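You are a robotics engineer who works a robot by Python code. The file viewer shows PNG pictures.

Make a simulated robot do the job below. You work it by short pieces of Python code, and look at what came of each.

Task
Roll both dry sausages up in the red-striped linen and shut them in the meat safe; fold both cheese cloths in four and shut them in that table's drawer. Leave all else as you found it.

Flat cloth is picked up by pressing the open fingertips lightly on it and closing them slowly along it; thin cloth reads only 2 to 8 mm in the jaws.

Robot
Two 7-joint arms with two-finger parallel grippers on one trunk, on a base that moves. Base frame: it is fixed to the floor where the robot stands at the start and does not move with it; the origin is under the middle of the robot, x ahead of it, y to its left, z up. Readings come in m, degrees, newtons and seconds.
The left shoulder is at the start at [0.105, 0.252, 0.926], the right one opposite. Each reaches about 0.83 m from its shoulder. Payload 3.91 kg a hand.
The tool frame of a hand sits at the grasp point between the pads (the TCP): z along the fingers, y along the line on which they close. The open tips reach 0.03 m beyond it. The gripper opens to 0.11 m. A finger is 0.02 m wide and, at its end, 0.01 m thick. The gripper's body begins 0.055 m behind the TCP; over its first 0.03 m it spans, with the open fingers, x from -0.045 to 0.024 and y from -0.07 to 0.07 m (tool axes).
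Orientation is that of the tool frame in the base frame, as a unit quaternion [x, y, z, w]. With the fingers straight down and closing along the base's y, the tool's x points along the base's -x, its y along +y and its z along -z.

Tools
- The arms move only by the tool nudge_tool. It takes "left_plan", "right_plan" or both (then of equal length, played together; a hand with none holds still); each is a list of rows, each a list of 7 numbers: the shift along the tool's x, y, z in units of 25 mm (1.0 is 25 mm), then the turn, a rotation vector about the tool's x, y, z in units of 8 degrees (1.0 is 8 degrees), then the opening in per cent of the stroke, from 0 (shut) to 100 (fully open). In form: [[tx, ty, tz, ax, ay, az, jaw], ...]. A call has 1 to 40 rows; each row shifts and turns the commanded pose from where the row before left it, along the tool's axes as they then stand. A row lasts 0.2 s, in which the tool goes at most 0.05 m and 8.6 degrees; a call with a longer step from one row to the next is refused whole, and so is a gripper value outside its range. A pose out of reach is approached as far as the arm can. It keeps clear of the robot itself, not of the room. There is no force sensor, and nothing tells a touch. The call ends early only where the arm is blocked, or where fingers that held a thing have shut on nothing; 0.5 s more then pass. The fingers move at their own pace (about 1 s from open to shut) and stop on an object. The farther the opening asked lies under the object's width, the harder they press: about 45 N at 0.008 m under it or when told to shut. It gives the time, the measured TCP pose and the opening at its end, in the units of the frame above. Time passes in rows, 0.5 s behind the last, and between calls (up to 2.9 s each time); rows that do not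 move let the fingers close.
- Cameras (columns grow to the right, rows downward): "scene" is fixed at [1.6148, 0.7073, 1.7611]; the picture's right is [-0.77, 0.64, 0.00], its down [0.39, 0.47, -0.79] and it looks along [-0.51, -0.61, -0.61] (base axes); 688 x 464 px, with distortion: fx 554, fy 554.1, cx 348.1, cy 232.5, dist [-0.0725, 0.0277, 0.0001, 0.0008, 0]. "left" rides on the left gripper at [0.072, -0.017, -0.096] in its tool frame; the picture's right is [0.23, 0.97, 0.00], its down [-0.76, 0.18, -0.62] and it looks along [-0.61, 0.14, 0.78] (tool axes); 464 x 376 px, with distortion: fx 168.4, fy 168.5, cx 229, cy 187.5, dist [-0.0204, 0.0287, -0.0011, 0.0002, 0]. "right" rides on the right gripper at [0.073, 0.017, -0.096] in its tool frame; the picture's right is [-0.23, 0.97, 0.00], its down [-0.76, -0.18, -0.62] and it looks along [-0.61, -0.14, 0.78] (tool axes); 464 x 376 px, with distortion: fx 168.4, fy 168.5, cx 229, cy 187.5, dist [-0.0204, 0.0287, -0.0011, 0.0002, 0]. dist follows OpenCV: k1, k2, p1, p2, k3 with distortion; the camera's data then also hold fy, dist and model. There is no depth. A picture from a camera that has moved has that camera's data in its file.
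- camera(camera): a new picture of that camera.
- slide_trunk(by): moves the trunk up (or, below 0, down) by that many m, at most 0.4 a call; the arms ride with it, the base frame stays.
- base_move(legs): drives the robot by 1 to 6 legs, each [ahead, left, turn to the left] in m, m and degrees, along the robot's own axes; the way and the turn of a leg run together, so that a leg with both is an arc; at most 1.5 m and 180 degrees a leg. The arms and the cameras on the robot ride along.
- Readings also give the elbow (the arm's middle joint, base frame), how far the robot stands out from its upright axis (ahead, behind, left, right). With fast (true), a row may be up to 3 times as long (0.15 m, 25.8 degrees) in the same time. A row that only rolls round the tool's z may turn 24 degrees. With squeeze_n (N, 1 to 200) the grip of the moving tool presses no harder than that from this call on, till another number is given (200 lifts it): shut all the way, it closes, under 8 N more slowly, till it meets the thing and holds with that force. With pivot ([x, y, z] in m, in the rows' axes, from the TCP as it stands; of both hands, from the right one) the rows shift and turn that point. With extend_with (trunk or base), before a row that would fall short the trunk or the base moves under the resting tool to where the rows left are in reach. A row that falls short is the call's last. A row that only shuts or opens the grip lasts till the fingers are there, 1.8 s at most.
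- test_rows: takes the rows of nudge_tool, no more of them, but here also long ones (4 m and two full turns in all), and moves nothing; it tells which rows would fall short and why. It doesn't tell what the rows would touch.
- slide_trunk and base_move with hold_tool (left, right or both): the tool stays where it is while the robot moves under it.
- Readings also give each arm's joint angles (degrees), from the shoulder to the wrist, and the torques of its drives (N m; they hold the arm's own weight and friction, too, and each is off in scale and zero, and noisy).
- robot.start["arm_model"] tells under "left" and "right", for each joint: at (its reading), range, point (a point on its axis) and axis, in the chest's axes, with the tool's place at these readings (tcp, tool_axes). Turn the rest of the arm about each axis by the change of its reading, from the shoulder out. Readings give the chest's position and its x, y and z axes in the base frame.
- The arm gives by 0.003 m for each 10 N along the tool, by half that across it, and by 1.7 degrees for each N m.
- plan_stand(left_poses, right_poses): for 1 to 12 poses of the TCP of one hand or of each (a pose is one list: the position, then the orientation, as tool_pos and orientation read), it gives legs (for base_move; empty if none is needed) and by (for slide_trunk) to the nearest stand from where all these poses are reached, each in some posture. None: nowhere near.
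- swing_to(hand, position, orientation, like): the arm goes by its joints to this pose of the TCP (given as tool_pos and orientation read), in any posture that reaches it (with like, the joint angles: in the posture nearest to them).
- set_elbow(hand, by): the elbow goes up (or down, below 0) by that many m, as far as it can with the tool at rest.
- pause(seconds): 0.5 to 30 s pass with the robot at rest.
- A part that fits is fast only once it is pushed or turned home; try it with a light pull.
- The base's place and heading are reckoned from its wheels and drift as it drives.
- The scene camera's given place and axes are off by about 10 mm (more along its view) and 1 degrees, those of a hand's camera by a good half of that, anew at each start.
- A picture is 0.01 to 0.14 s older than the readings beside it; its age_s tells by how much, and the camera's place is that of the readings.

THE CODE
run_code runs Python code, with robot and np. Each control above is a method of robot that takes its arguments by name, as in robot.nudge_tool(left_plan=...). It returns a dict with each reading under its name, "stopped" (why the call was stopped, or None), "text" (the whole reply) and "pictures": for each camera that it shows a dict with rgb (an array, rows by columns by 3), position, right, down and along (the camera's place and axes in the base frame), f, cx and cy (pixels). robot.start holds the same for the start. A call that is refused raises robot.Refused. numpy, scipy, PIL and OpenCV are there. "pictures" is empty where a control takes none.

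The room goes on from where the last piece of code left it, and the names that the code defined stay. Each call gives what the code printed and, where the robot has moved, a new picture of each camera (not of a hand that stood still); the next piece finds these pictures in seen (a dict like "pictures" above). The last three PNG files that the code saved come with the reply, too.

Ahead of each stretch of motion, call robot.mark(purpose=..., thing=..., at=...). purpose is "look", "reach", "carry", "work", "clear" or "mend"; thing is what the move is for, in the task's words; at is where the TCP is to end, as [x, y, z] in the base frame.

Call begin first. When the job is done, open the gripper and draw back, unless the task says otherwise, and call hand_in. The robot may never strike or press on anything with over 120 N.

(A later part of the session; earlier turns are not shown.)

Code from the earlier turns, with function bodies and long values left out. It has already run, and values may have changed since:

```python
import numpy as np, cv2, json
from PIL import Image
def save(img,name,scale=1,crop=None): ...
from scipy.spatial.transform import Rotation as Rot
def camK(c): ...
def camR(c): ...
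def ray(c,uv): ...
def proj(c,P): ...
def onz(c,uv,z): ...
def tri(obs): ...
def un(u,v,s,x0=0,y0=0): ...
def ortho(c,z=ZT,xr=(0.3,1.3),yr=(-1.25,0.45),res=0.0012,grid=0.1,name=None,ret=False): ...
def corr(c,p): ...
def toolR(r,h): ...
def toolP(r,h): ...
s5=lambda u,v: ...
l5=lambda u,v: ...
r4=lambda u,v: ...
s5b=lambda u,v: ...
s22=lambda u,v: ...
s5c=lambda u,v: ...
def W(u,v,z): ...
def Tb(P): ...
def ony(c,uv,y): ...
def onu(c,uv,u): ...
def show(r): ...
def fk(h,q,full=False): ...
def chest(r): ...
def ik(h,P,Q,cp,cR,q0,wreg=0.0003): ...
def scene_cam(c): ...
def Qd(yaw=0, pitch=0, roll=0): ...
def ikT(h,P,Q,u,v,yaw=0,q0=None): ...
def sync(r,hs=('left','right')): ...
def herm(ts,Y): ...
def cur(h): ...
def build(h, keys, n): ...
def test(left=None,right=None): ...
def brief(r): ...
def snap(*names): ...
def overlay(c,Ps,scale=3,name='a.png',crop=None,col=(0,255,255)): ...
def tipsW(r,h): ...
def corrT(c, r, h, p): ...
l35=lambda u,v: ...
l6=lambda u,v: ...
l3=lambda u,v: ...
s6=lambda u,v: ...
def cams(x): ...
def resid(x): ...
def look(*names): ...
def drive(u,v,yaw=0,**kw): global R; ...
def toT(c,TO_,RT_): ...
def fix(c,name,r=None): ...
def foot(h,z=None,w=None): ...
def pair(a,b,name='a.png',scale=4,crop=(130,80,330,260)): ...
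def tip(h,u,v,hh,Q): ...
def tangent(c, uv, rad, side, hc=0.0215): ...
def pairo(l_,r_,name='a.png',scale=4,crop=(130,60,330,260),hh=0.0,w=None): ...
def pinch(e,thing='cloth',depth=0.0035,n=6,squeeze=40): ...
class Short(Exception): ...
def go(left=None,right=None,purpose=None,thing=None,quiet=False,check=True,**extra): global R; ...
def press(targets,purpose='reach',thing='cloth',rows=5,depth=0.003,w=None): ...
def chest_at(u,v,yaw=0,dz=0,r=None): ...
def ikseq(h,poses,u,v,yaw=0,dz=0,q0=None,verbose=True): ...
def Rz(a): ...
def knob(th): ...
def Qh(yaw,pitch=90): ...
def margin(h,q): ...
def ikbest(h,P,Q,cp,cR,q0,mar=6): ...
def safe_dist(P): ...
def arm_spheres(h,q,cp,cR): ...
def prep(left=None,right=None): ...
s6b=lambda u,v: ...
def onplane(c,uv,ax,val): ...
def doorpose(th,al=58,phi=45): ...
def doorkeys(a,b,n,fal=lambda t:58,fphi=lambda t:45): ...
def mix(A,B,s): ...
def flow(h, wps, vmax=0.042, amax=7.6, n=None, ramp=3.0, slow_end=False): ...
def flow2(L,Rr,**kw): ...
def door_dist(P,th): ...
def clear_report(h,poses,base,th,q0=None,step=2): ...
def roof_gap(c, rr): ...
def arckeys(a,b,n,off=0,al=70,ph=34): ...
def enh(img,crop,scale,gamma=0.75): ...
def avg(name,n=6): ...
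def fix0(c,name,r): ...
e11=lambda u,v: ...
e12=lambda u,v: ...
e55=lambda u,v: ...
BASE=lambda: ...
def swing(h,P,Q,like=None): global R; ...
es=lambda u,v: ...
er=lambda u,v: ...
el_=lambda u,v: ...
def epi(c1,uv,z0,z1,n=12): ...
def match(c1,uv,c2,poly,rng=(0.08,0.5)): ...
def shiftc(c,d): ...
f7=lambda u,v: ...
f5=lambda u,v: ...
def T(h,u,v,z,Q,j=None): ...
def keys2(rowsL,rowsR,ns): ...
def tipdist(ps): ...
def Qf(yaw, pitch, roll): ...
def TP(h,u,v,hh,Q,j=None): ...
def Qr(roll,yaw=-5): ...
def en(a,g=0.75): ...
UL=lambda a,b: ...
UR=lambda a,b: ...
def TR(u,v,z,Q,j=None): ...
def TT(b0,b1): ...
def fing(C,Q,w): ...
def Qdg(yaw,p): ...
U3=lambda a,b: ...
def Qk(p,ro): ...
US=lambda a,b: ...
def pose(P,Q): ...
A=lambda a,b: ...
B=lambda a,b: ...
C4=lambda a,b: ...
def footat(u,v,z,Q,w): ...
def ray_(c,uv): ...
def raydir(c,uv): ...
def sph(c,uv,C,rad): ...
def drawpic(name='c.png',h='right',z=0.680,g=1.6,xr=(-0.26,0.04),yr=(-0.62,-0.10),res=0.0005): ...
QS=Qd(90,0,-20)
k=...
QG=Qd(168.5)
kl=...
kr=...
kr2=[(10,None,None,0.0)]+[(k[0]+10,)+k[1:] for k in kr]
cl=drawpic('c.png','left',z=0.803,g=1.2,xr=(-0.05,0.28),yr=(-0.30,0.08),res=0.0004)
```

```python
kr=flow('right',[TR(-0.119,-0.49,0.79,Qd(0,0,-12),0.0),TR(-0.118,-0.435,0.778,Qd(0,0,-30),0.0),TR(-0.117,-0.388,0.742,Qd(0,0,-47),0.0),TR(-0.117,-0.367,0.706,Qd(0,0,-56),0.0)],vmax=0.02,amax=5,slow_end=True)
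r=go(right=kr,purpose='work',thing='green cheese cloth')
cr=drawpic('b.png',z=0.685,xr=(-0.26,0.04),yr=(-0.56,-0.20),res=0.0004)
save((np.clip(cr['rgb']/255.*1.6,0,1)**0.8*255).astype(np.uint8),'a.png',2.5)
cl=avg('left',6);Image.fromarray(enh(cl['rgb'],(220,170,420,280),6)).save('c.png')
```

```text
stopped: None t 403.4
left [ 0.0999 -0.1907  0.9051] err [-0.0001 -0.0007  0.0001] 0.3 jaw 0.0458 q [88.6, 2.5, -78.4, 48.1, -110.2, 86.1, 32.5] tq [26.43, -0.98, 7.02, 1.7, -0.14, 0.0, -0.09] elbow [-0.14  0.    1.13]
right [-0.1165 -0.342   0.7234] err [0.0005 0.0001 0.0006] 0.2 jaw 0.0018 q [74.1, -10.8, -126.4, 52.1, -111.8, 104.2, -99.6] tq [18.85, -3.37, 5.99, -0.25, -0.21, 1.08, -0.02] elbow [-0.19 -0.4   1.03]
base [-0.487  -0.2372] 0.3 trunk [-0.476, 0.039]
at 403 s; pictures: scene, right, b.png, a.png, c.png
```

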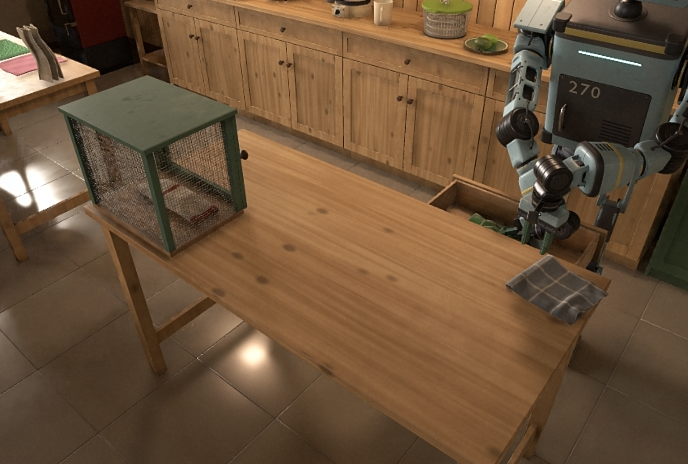

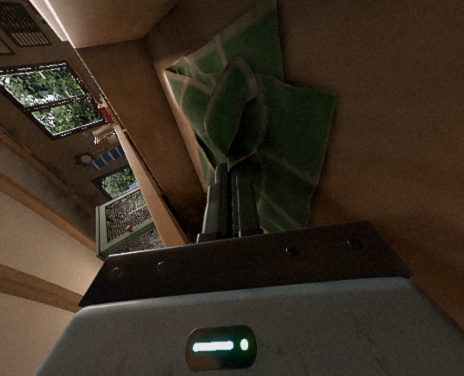

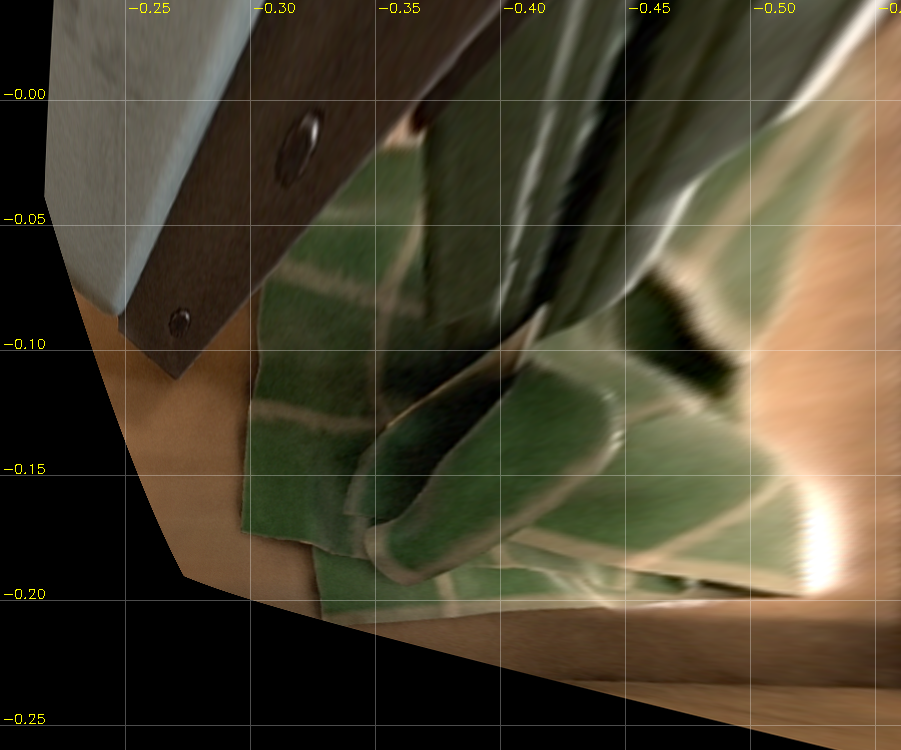

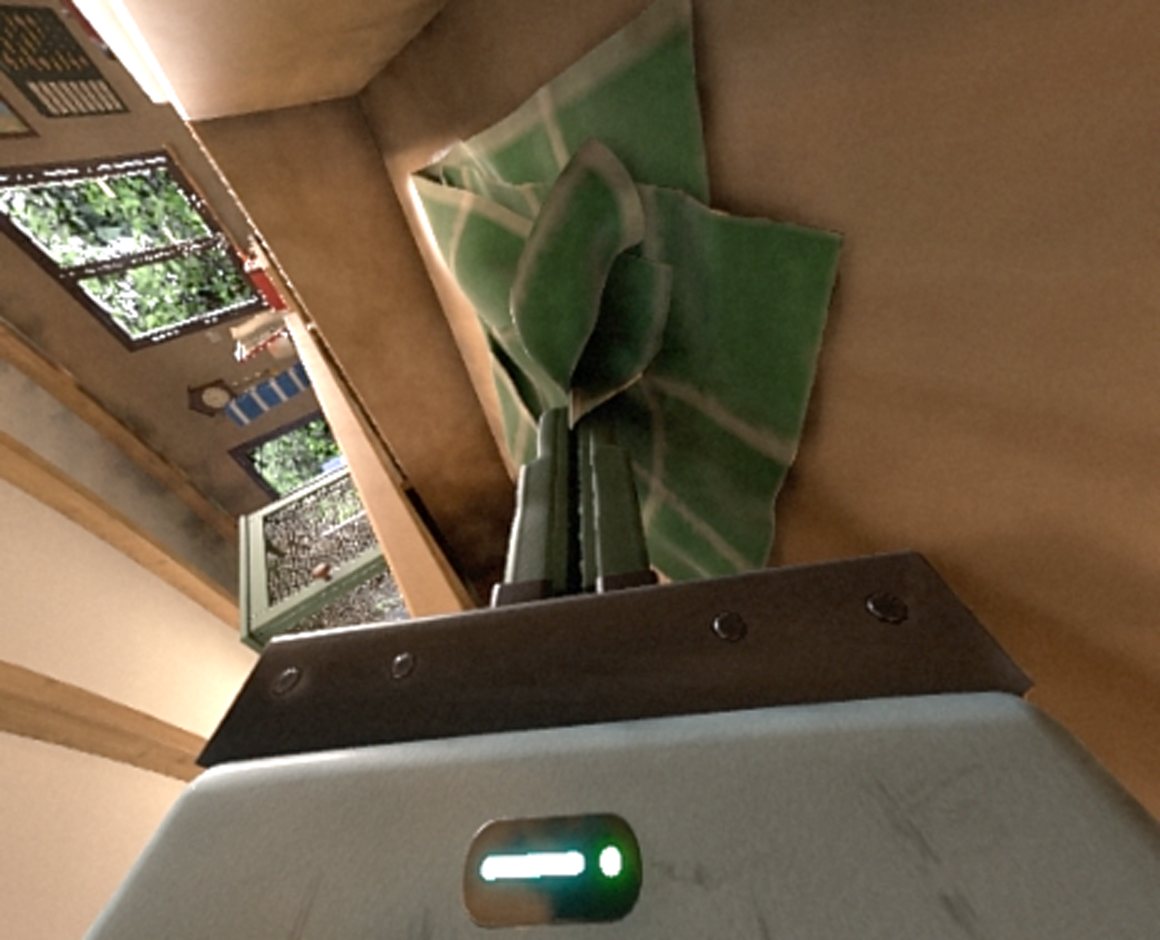

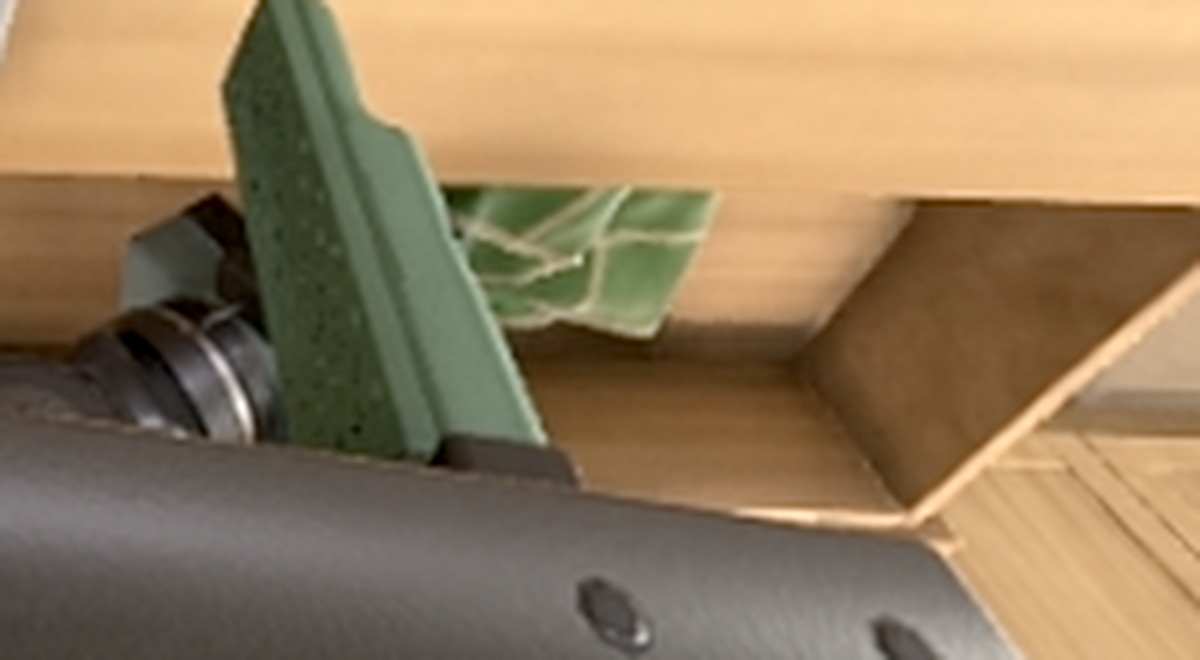

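```python
cr=avg('right',12);cs=avg('scene',10);cs2=shiftc(cs,np.array([-0.010,-0.006,0.010]))
Image.fromarray(enh(cr['rgb'],(140,0,350,240),5,0.65)).save('a.png')
Image.fromarray(enh(cs['rgb'],(450,195,560,255),10,0.65)).save('b.png')
print('fold near',tri([(cr,(164.8,70)),(cl,(329.2,225.8))]))
print('fold near on u=-0.2',onplane(cr,(164.8,70),0,-0.20))
print('ends',onz(cr,(336,93.6),0.680),onz(cr,(277,0),0.678),onz(cr,(283,82),0.678))
```

```text
fold near (array([-0.1955, -0.4777,  0.6938]), [0.0037, 0.0037])
fold near on u=-0.2 [-0.2    -0.9221  0.5628]
ends [-0.1713 -0.2993  0.68  ] [-0.2086 -0.3346  0.678 ] [-0.1765 -0.3313  0.678 ]
at 403 s; pictures: a.png, b.png
```

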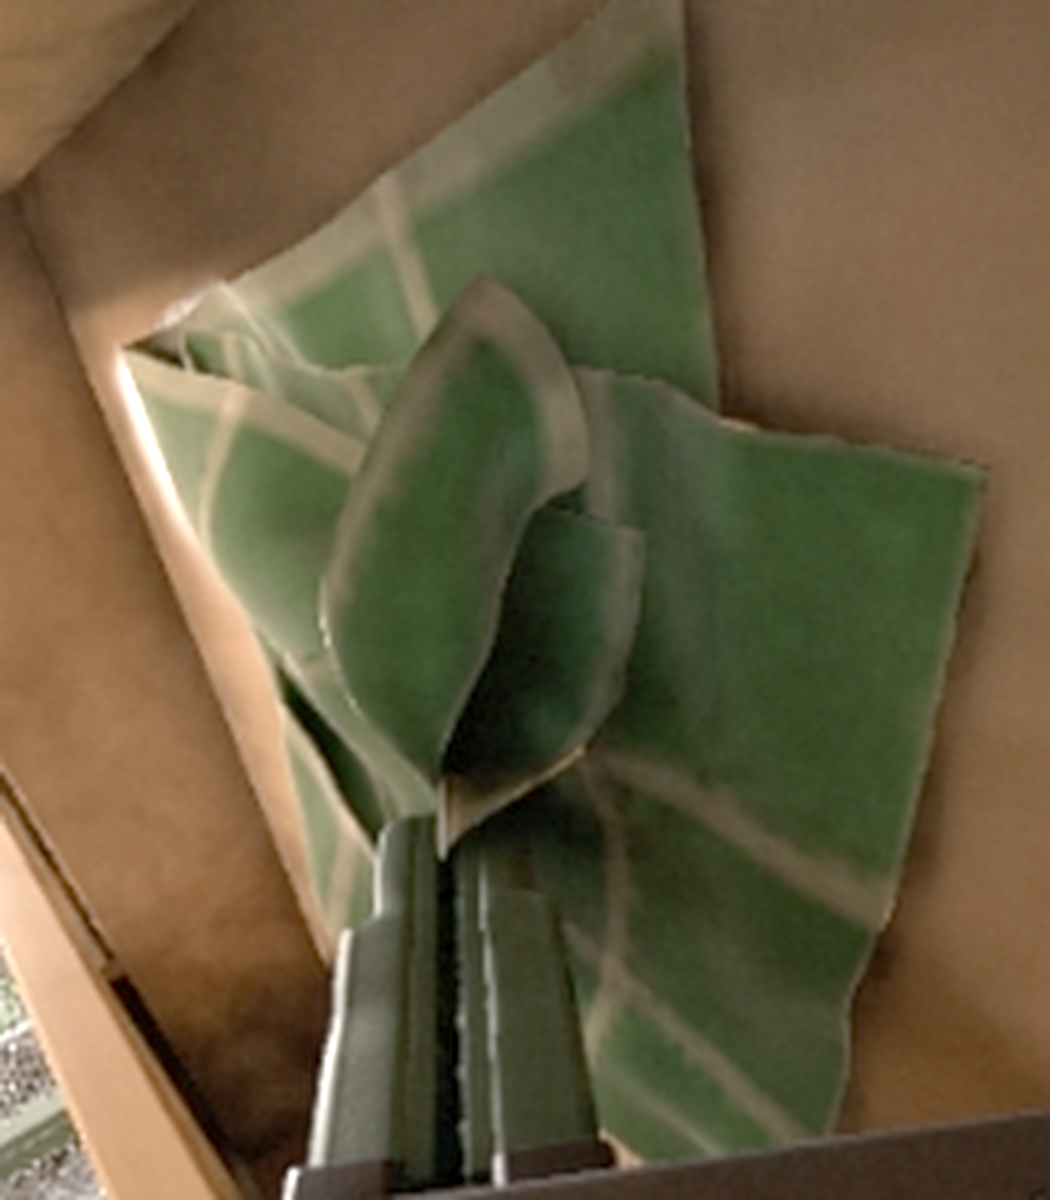

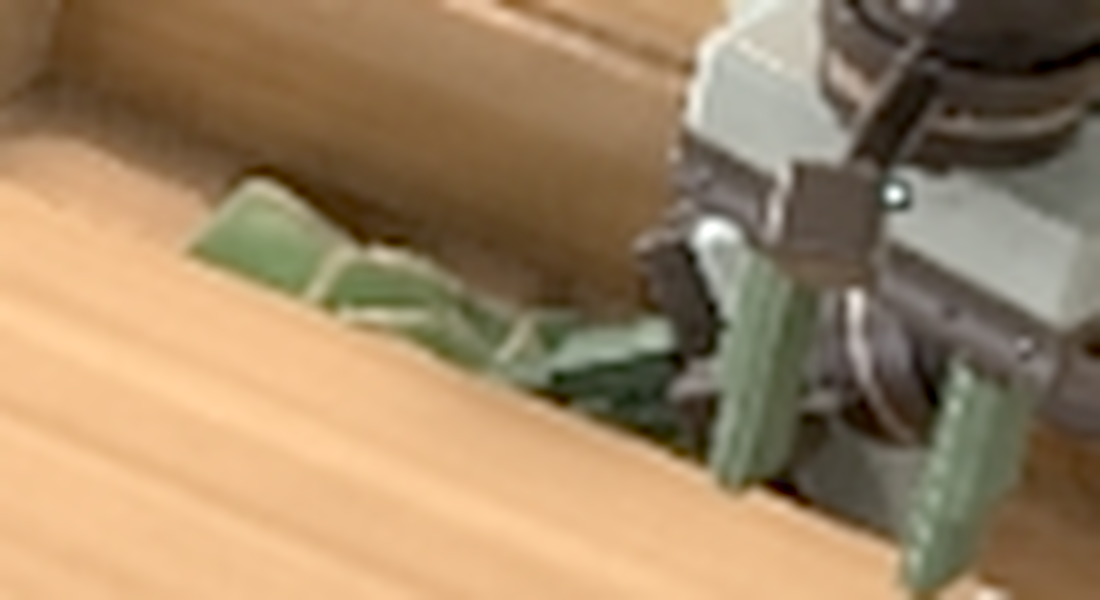

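```python
k=[(2,)+TR(-0.117,-0.360,0.702,Qd(0,0,-56),0.0),(3,)+TR(-0.117,-0.359,0.702,Qd(0,0,-56),0.016),(5,)+TR(-0.117,-0.340,0.703,Qd(0,0,-53),0.018),(8,)+TR(-0.117,-0.305,0.712,Qd(0,0,-42),0.018),(12,)+TR(-0.115,-0.295,0.755,Qd(0,0,-18),0.03)]
test(right=k)
r=go(right=k,purpose='clear',thing='green cheese cloth')
cr=drawpic('b.png',z=0.685,xr=(-0.26,0.04),yr=(-0.56,-0.20),res=0.0004)
save((np.clip(cr['rgb']/255.*1.6,0,1)**0.8*255).astype(np.uint8),'a.png',2.5)
```

```text
every row is in reach
stopped: None t 406.2
left [ 0.0998 -0.1907  0.9048] err [-0.0002 -0.0007 -0.0002] 0.2 jaw 0.0458 q [88.5, 2.6, -78.4, 48.1, -110.2, 86.1, 32.5] tq [26.93, -1.0, 7.03, 1.81, -0.17, 0.09, -0.06] elbow [-0.14  0.    1.13]
right [-0.1147 -0.2859  0.7836] err [ 0.0003 -0.0002  0.0001] 0.3 jaw 0.03 q [85.9, 7.9, -111.3, 88.3, -111.5, 84.6, -91.1] tq [21.36, -0.65, 10.49, 2.55, 0.15, 0.59, -0.06] elbow [-0.15 -0.51  1.1 ]
base [-0.487  -0.2372] 0.3 trunk [-0.476, 0.039]
at 406 s; pictures: scene, right, b.png, a.png
```

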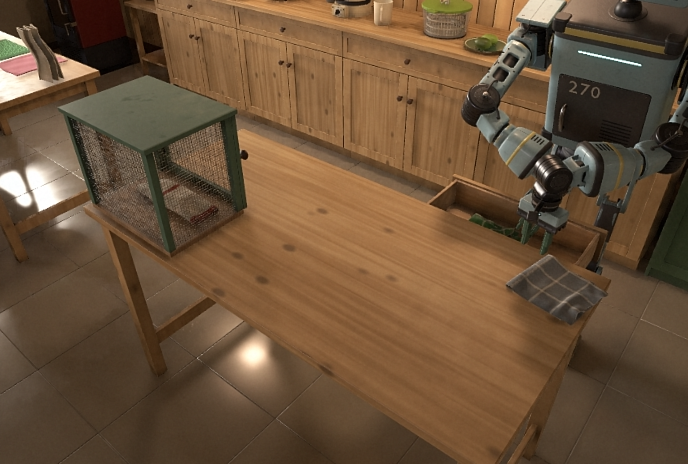

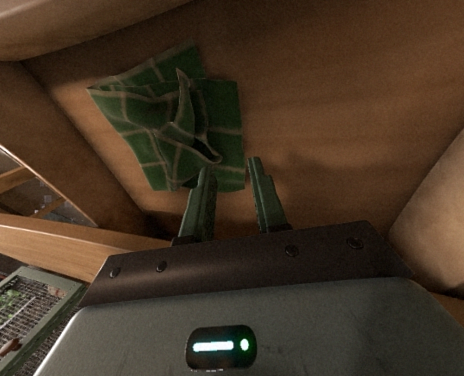

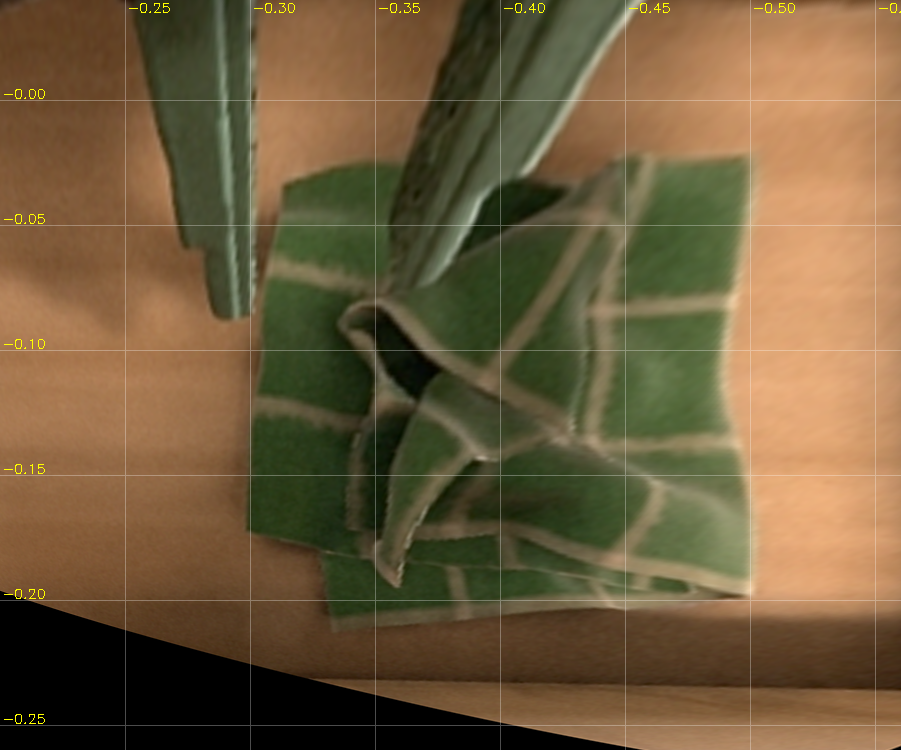

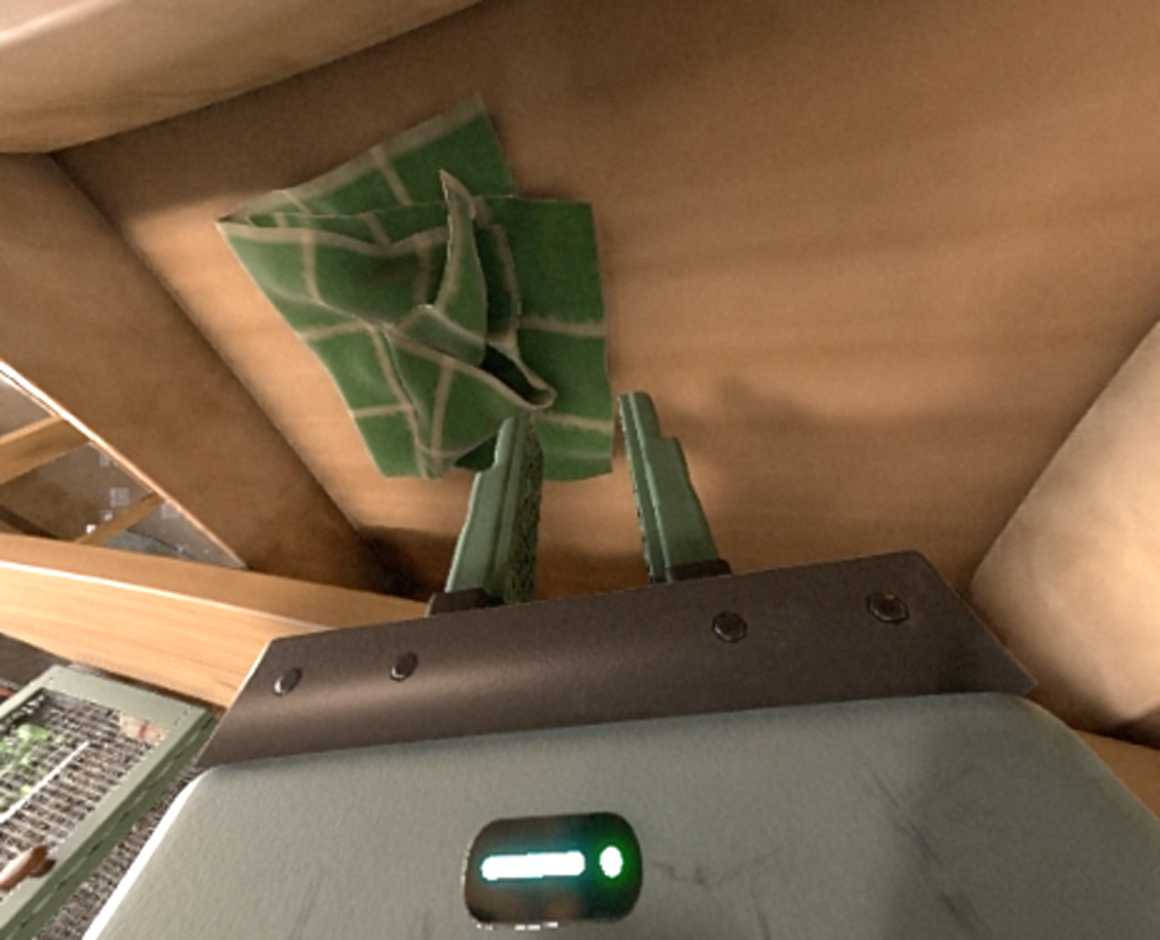

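```python
cr=avg('right',16)
Image.fromarray(enh(cr['rgb'],(75,25,265,205),7,0.7)).save('a.png')
cl=avg('left',10);Image.fromarray(enh(cl['rgb'],(250,185,370,250),9)).save('c.png')
cs=avg('scene',10);Image.fromarray(enh(cs['rgb'],(455,200,545,250),12,0.65)).save('b.png')
```

```text
at 406 s; pictures: a.png, c.png, b.png
```

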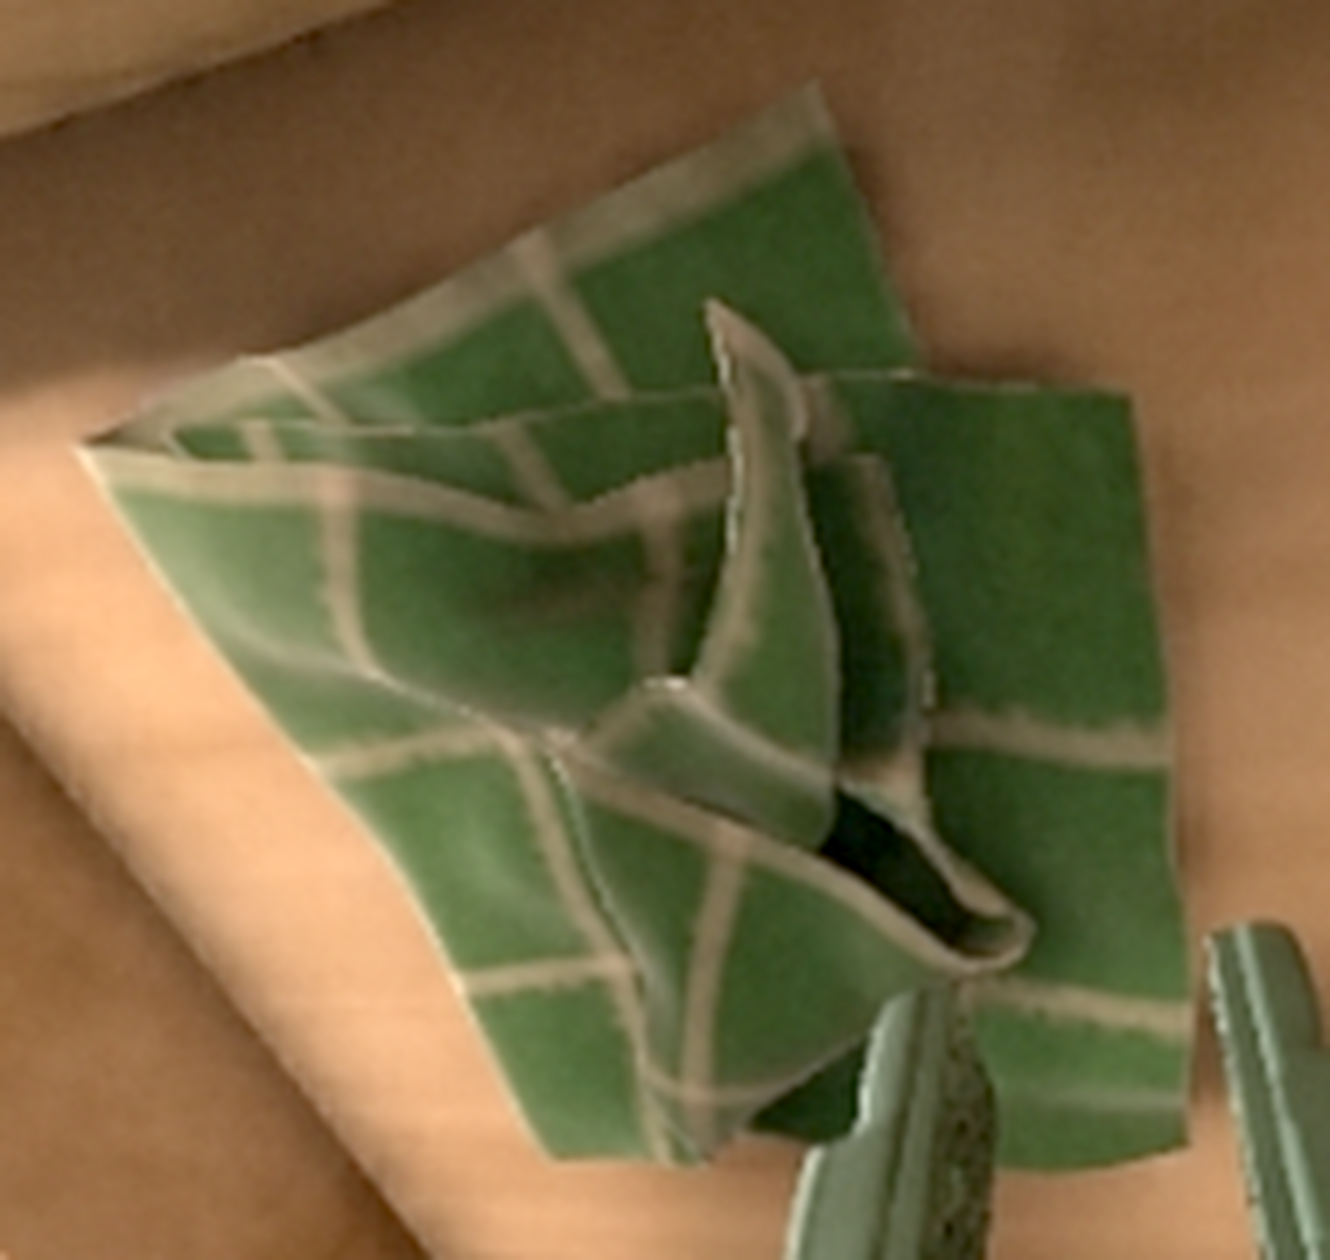

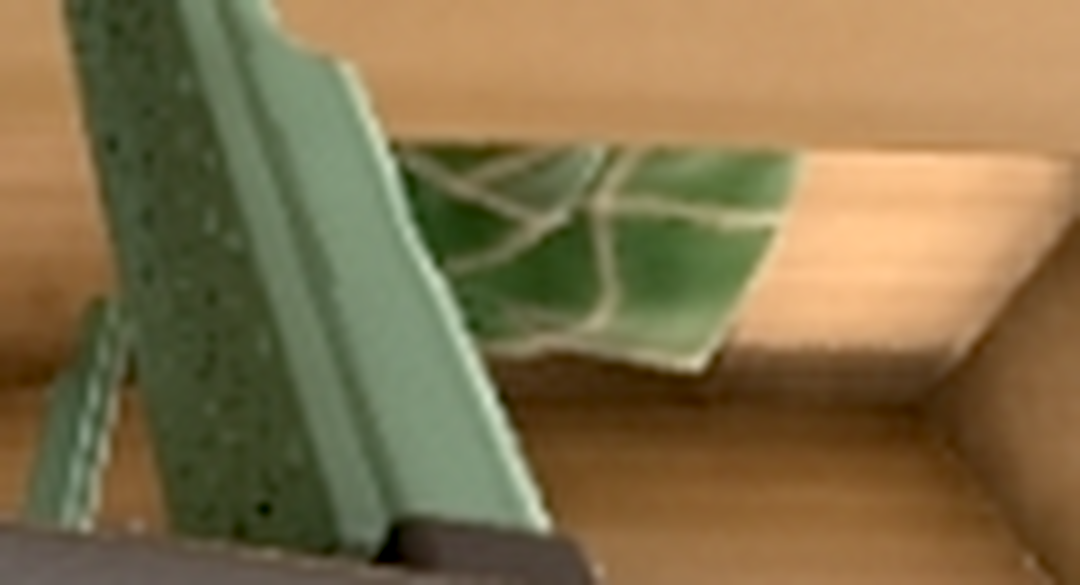

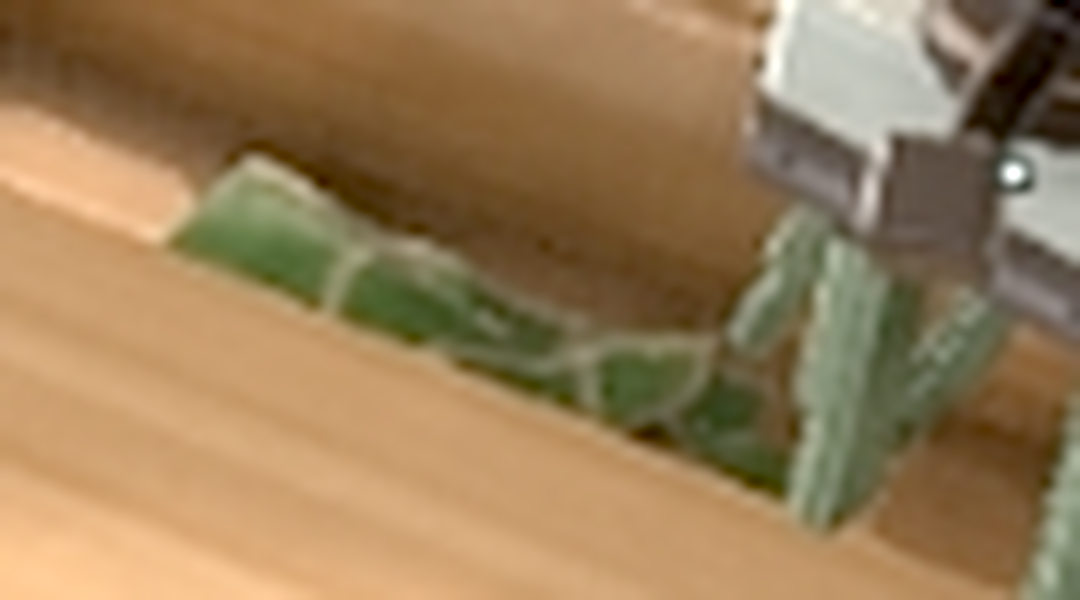

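```python
crA=cr
k=flow('right',[TR(-0.125,-0.37,0.762,Qd(12,0,-8),0.035),TR(-0.135,-0.445,0.745,Qd(25,0,0),0.035)],vmax=0.035)
r=go(right=k,purpose='mend',thing='green cheese cloth')
cr=avg('right',12);crB=cr
Image.fromarray(enh(cr['rgb'],(170,10,420,240),5,0.7)).save('a.png')
drawpic('b.png',z=0.69,xr=(-0.24,0.02),yr=(-0.54,-0.26),res=0.0003)
```

```text
stopped: None t 408.0
left [ 0.0999 -0.1907  0.905 ] err [-0.0001 -0.0007  0.    ] 0.2 jaw 0.0458 q [88.6, 2.6, -78.4, 48.1, -110.2, 86.1, 32.5] tq [27.06, -1.18, 7.03, 1.78, -0.18, -0.01, -0.12] elbow [-0.14  0.    1.13]
right [-0.1344 -0.4454  0.7752] err [ 0.0006 -0.0004  0.0002] 0.2 jaw 0.036 q [89.1, 42.8, -117.3, 110.7, -119.2, 60.1, -125.6] tq [17.79, 1.15, 9.06, 3.04, 0.14, 0.19, 0.03] elbow [-0.21 -0.69  1.13]
base [-0.487  -0.2372] 0.3 trunk [-0.476, 0.039]
at 408 s; pictures: scene, right, a.png, b.png
```

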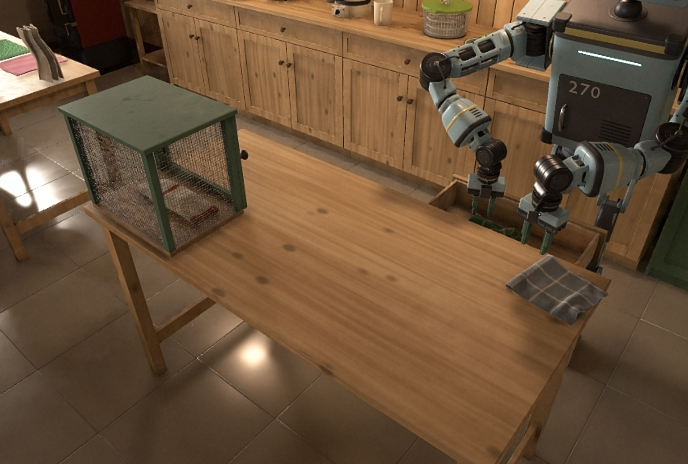

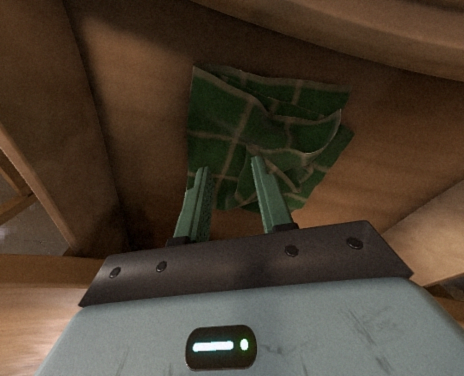

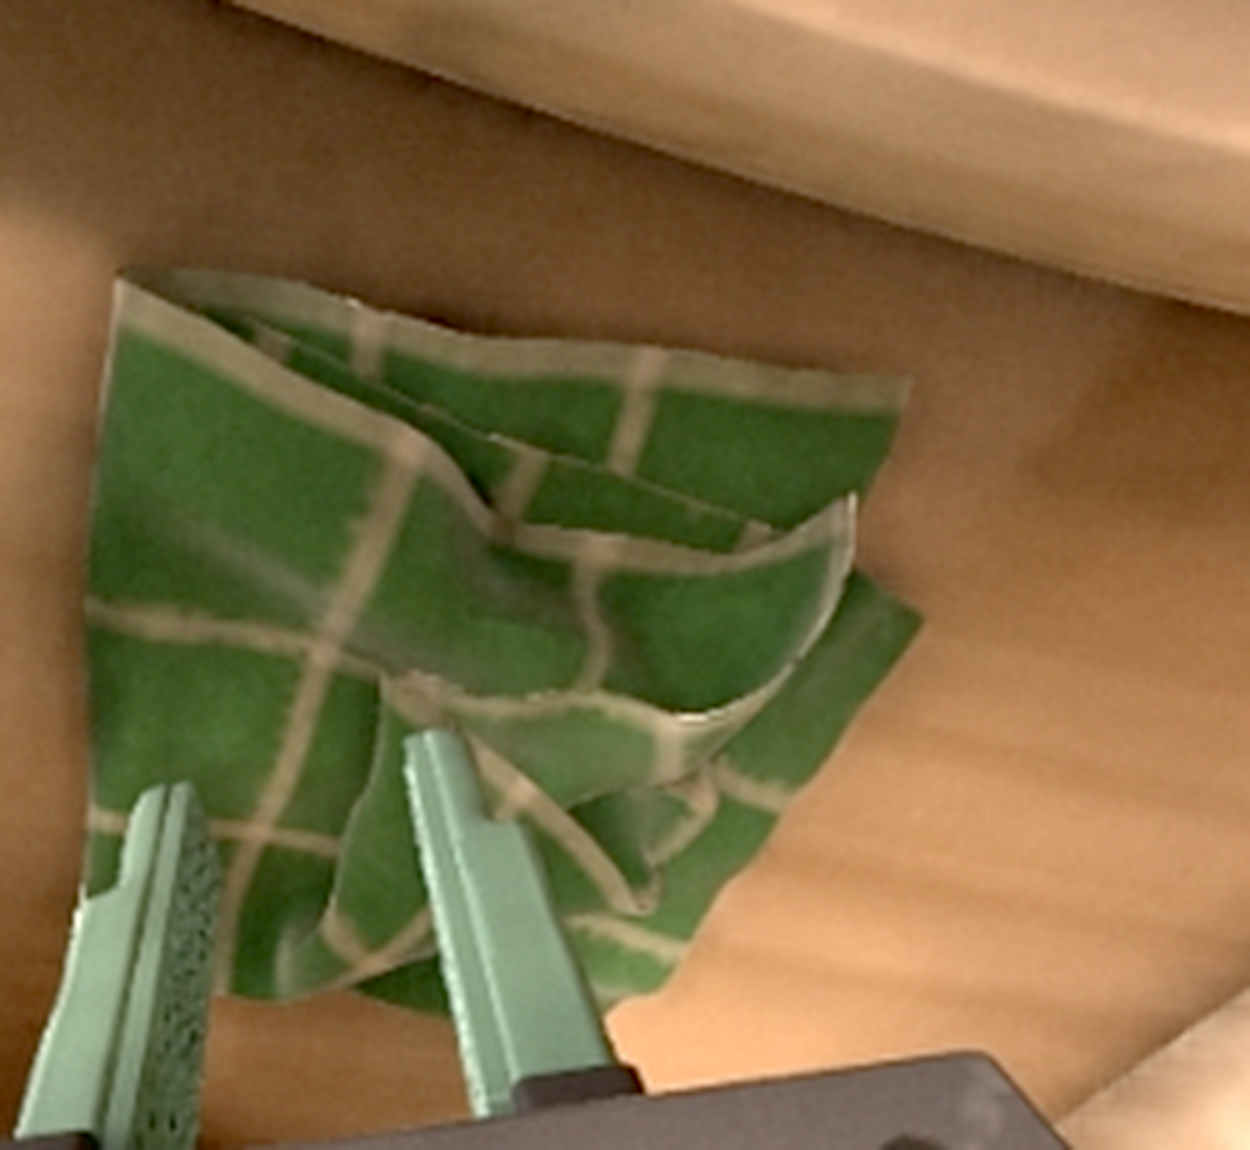

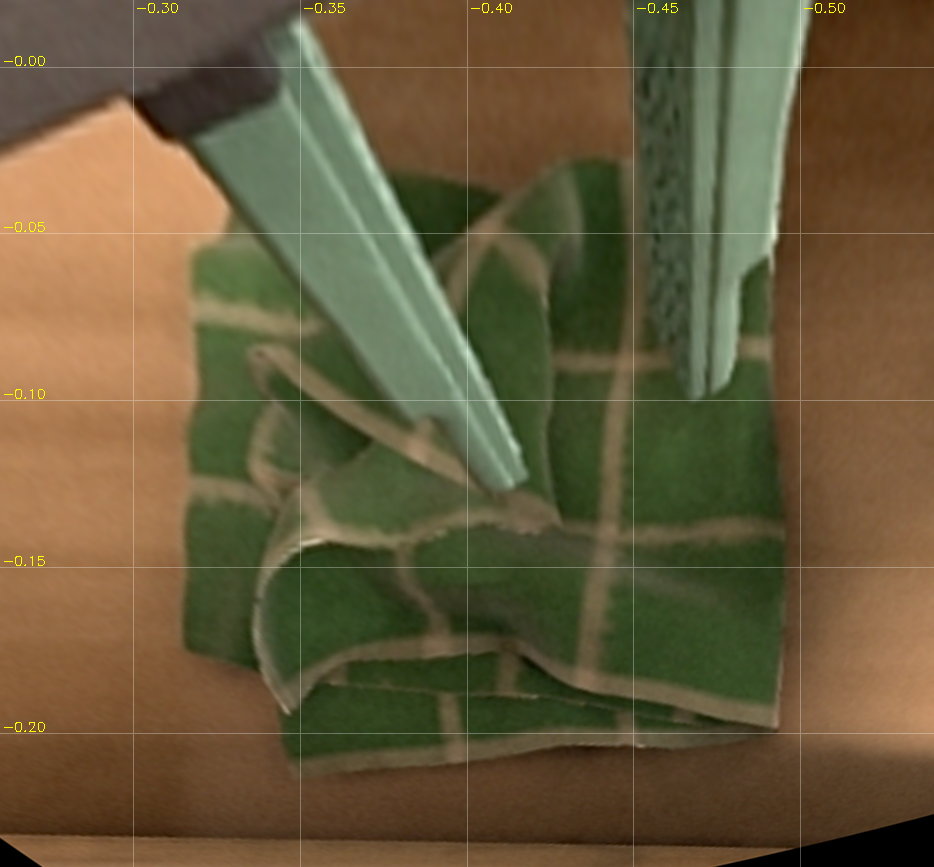

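```python
F=dict(flapcorner=((555,745),(385,680)),loop4=((1030,940),(652,905)),fincorner=((712,300),(853,497)),finbend=((680,683),(680,717)),hingefar=((705,1160),(280,995)),flapstripe=((730,835),(520,795)),cross=((505,735),(320,655)),foldnear=((80,447),(118,278)),near1=((342,470),(408,432)),near2=((660,485),(603,540)),cross2=((615,968),(258,832)),flapx=((700,1095),(372,960)),l4stripe=((905,775),(705,790)),l1corner=((1130,395),(922,620)),l2corner=((818,82),(912,378)))
for n,(a,b) in F.items():
    P,e=tri([(crA,un(*a,7,75,25)),(crB,un(*b,5,170,10))]);print(n,P.round(3),'h',round(P[2]-0.675,3),e)
```

```text
flapcorner [-0.135 -0.426  0.686] h 0.011 [0.0002, 0.0002]
loop4 [-0.087 -0.335  0.689] h 0.014 [0.0007, 0.0007]
fincorner [-0.195 -0.351  0.697] h 0.022 [0.0002, 0.0002]
finbend [-0.151 -0.37   0.712] h 0.037 [0.0001, 0.0001]
hingefar [-0.037 -0.432  0.697] h 0.022 [0.0009, 0.0009]
flapstripe [-0.117 -0.387  0.695] h 0.02 [0.0004, 0.0004]
cross [-0.136 -0.442  0.681] h 0.006 [0.0006, 0.0006]
foldnear [-0.198 -0.493  0.69 ] h 0.015 [0.0002, 0.0002]
near1 [-0.186 -0.437  0.69 ] h 0.015 [0.0, 0.0]
near2 [-0.173 -0.386  0.676] h 0.001 [0.0001, 0.0001]
cross2 [-0.081 -0.447  0.68 ] h 0.005 [0.0007, 0.0007]
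flapx [-0.065 -0.412  0.707] h 0.032 [0.0009, 0.0009]
l4stripe [-0.127 -0.345  0.697] h 0.022 [0.0009, 0.0009]
l1corner [-0.171 -0.302  0.673] h -0.002 [0.0, 0.0]
l2corner [-0.214 -0.338  0.674] h -0.001 [0.0, 0.0]
at 408 s; pictures: none, as the robot has not moved
```

```python
def Qt(yaw,t): # fingers swing forward along the hand's own heading
    return Rot.from_euler('z',yaw,degrees=True).as_matrix()@Qd(0,t,0)
def body_pts(h,jaw):
    ps=[]
    for x in np.linspace(-0.045,0.024,4):
        for y in np.linspace(-1,1,5):
            for z in(-0.055,-0.075): ps.append([x,y*max(0.055,jaw/2+0.017),z])
            for z in(-0.095,-0.115): ps.append([x,y*0.057,z])
    for a in np.linspace(0,2*np.pi,12,endpoint=False):
        for z in np.arange(-0.12,-0.27,-0.02): ps.append([0.048*np.cos(a),0.048*np.sin(a),z])
    s=1 if h=='right' else -1
    for d in np.r_[np.eye(3),-np.eye(3)]: ps.append(np.array([0.078,0.017*s,-0.104])+0.02*d)
    for x in(-.01,.01):
        for y in(-1,1):
            for z in(0.03,0.0,-0.03): ps.append([x,y*(jaw/2+0.013),z])
    return np.array(ps)
BOX=dict(table=([-0.008,-1.5,0.765],[0.8,0.0,0.803]),front=([-0.268,-0.62,0.66],[-0.235,-0.09,0.768]),lw=([-0.25,-0.113,0.66],[0.2,-0.098,0.762]),rw=([-0.25,-0.608,0.66],[0.2,-0.593,0.762]))
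def clear(h,keys):
    out={n:(9,0) for n in BOX}
    for k in keys:
        pts=k[1]+body_pts(h,k[3] or 0.03)@k[2].T
        for n,(lo,hi) in BOX.items():
            d=np.linalg.norm(np.maximum(0,np.maximum(np.array(lo)-pts,pts-np.array(hi))),axis=1).min()
            if d<out[n][0]: out[n]=(round(float(d),3),k[0])
    return out
def SK(u,v,t,dz=0,yaw=45,j=0.05): return TR(u,v,0.6825+0.008*np.sin(np.radians(t))+dz,Qt(yaw,t),j)
k1=flow('right',[SK(-0.147,-0.440,4,0.025,yaw=42),SK(-0.148,-0.437,6,0.0)],vmax=0.02,slow_end=True)
n1=len(k1)
pts=[(-0.148+0.09*s,-0.437+0.097*s,6+24*s,0.007*max(0,s-0.55)/0.45) for s in np.linspace(0,1,11)[1:]]
k2=[(n1+i+1,)+SK(*p) for i,p in enumerate(pts)]
k3=[(n1+11,)+SK(-0.054,-0.331,32,0.016),(n1+12,)+SK(-0.058,-0.327,31,0.035),(n1+15,)+SK(-0.115,-0.365,8,0.075,yaw=25,j=0.04)]
ks=k1+k2+k3;print(len(ks),clear('right',ks));test(right=ks)
```

```text
21 {'table': (0.012, 19), 'front': (0.024, 8), 'lw': (0.181, 20), 'rw': (0.094, 7)}
rows stretched to 33
every row is in reach
at 408 s; pictures: scene
```

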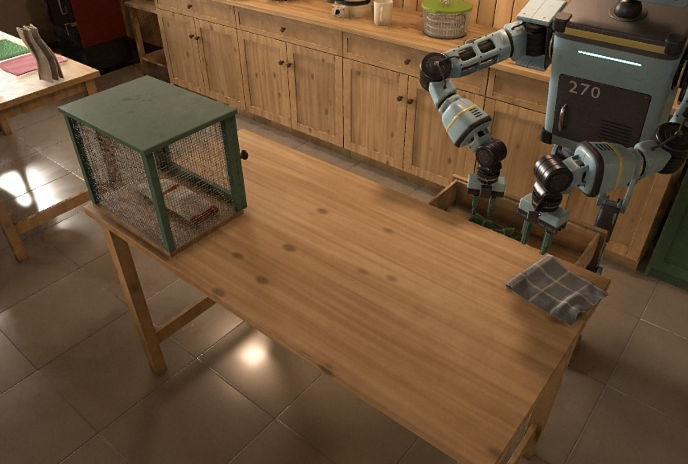

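```python
r=go(right=k1+k2[:6],purpose='mend',thing='green cheese cloth')
cr=avg('right',8)
Image.fromarray(enh(cr['rgb'],(100,10,400,260),4,0.7)).save('a.png')
```

```text
stopped: None t 411.2
left [ 0.1    -0.1906  0.905 ] err [-0.     -0.0006  0.    ] 0.2 jaw 0.0458 q [88.6, 2.5, -78.4, 48.1, -110.2, 86.1, 32.5] tq [26.58, -1.15, 6.83, 1.54, -0.1, 0.0, -0.16] elbow [-0.14  0.    1.13]
right [-0.1001 -0.386   0.7144] err [0.0013 0.0002 0.0002] 0.2 jaw 0.049 q [78.3, 37.6, -115.5, 100.5, -143.1, 40.2, -133.6] tq [17.09, 2.38, 9.06, 3.99, -0.16, -0.13, 0.01] elbow [-0.21 -0.67  1.08]
base [-0.487  -0.2372] 0.3 trunk [-0.476, 0.039]
at 411 s; pictures: scene, right, a.png
```

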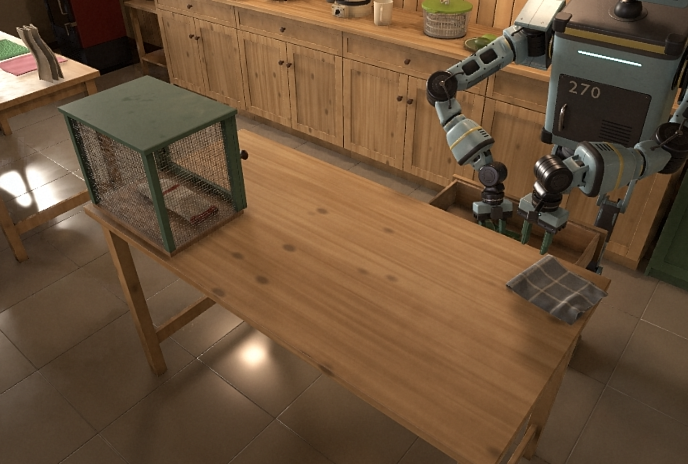

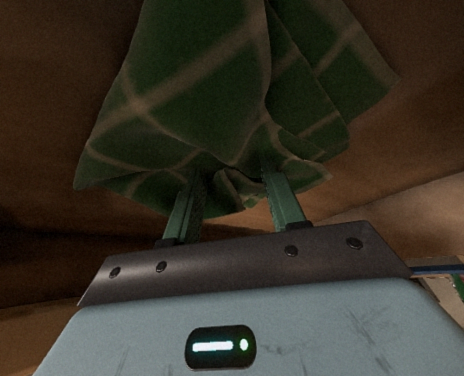

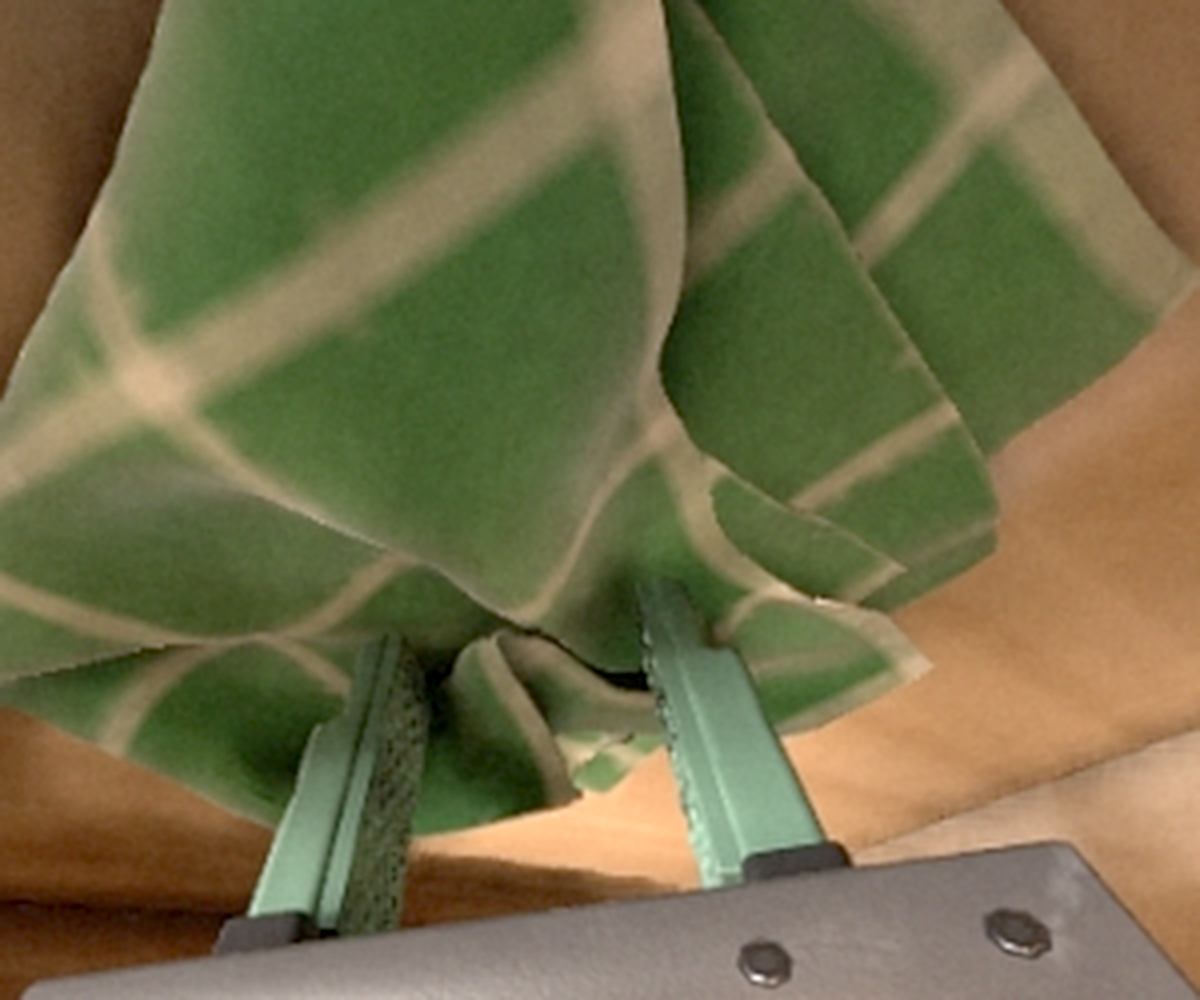

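```python
kk=[(i+1,)+k[1:] for i,k in enumerate(k2[6:])]+[(5,)+SK(-0.054,-0.331,32,0.016),(6,)+SK(-0.058,-0.327,31,0.035),(11,)+SK(-0.115,-0.365,8,0.075,yaw=25,j=0.04)]
print(clear('right',kk))
r=go(right=kk,purpose='mend',thing='green cheese cloth')
cr=drawpic('b.png',z=0.682,xr=(-0.24,0.04),yr=(-0.54,-0.24),res=0.0003)
Image.fromarray(enh(cr['rgb'],(100,10,400,260),4,0.7)).save('a.png')
```

```text
{'table': (0.012, 5), 'front': (0.038, 1), 'lw': (0.181, 6), 'rw': (0.136, 1)}
stopped: None t 414.1
left [ 0.0998 -0.1908  0.905 ] err [-0.0002 -0.0008  0.    ] 0.3 jaw 0.0458 q [88.5, 2.5, -78.4, 47.9, -110.2, 86.1, 32.4] tq [26.71, -0.67, 6.66, 1.78, -0.14, 0.0, -0.16] elbow [-0.14  0.    1.13]
right [-0.1185 -0.3665  0.7888] err [0.0003 0.0002 0.0005] 0.1 jaw 0.039 q [83.4, 35.0, -108.6, 110.7, -128.1, 65.1, -117.2] tq [18.59, 0.69, 10.0, 3.95, 0.03, 0.02, -0.05] elbow [-0.19 -0.66  1.1 ]
base [-0.487  -0.2372] 0.3 trunk [-0.476, 0.039]
at 414 s; pictures: scene, right, b.png, a.png
```

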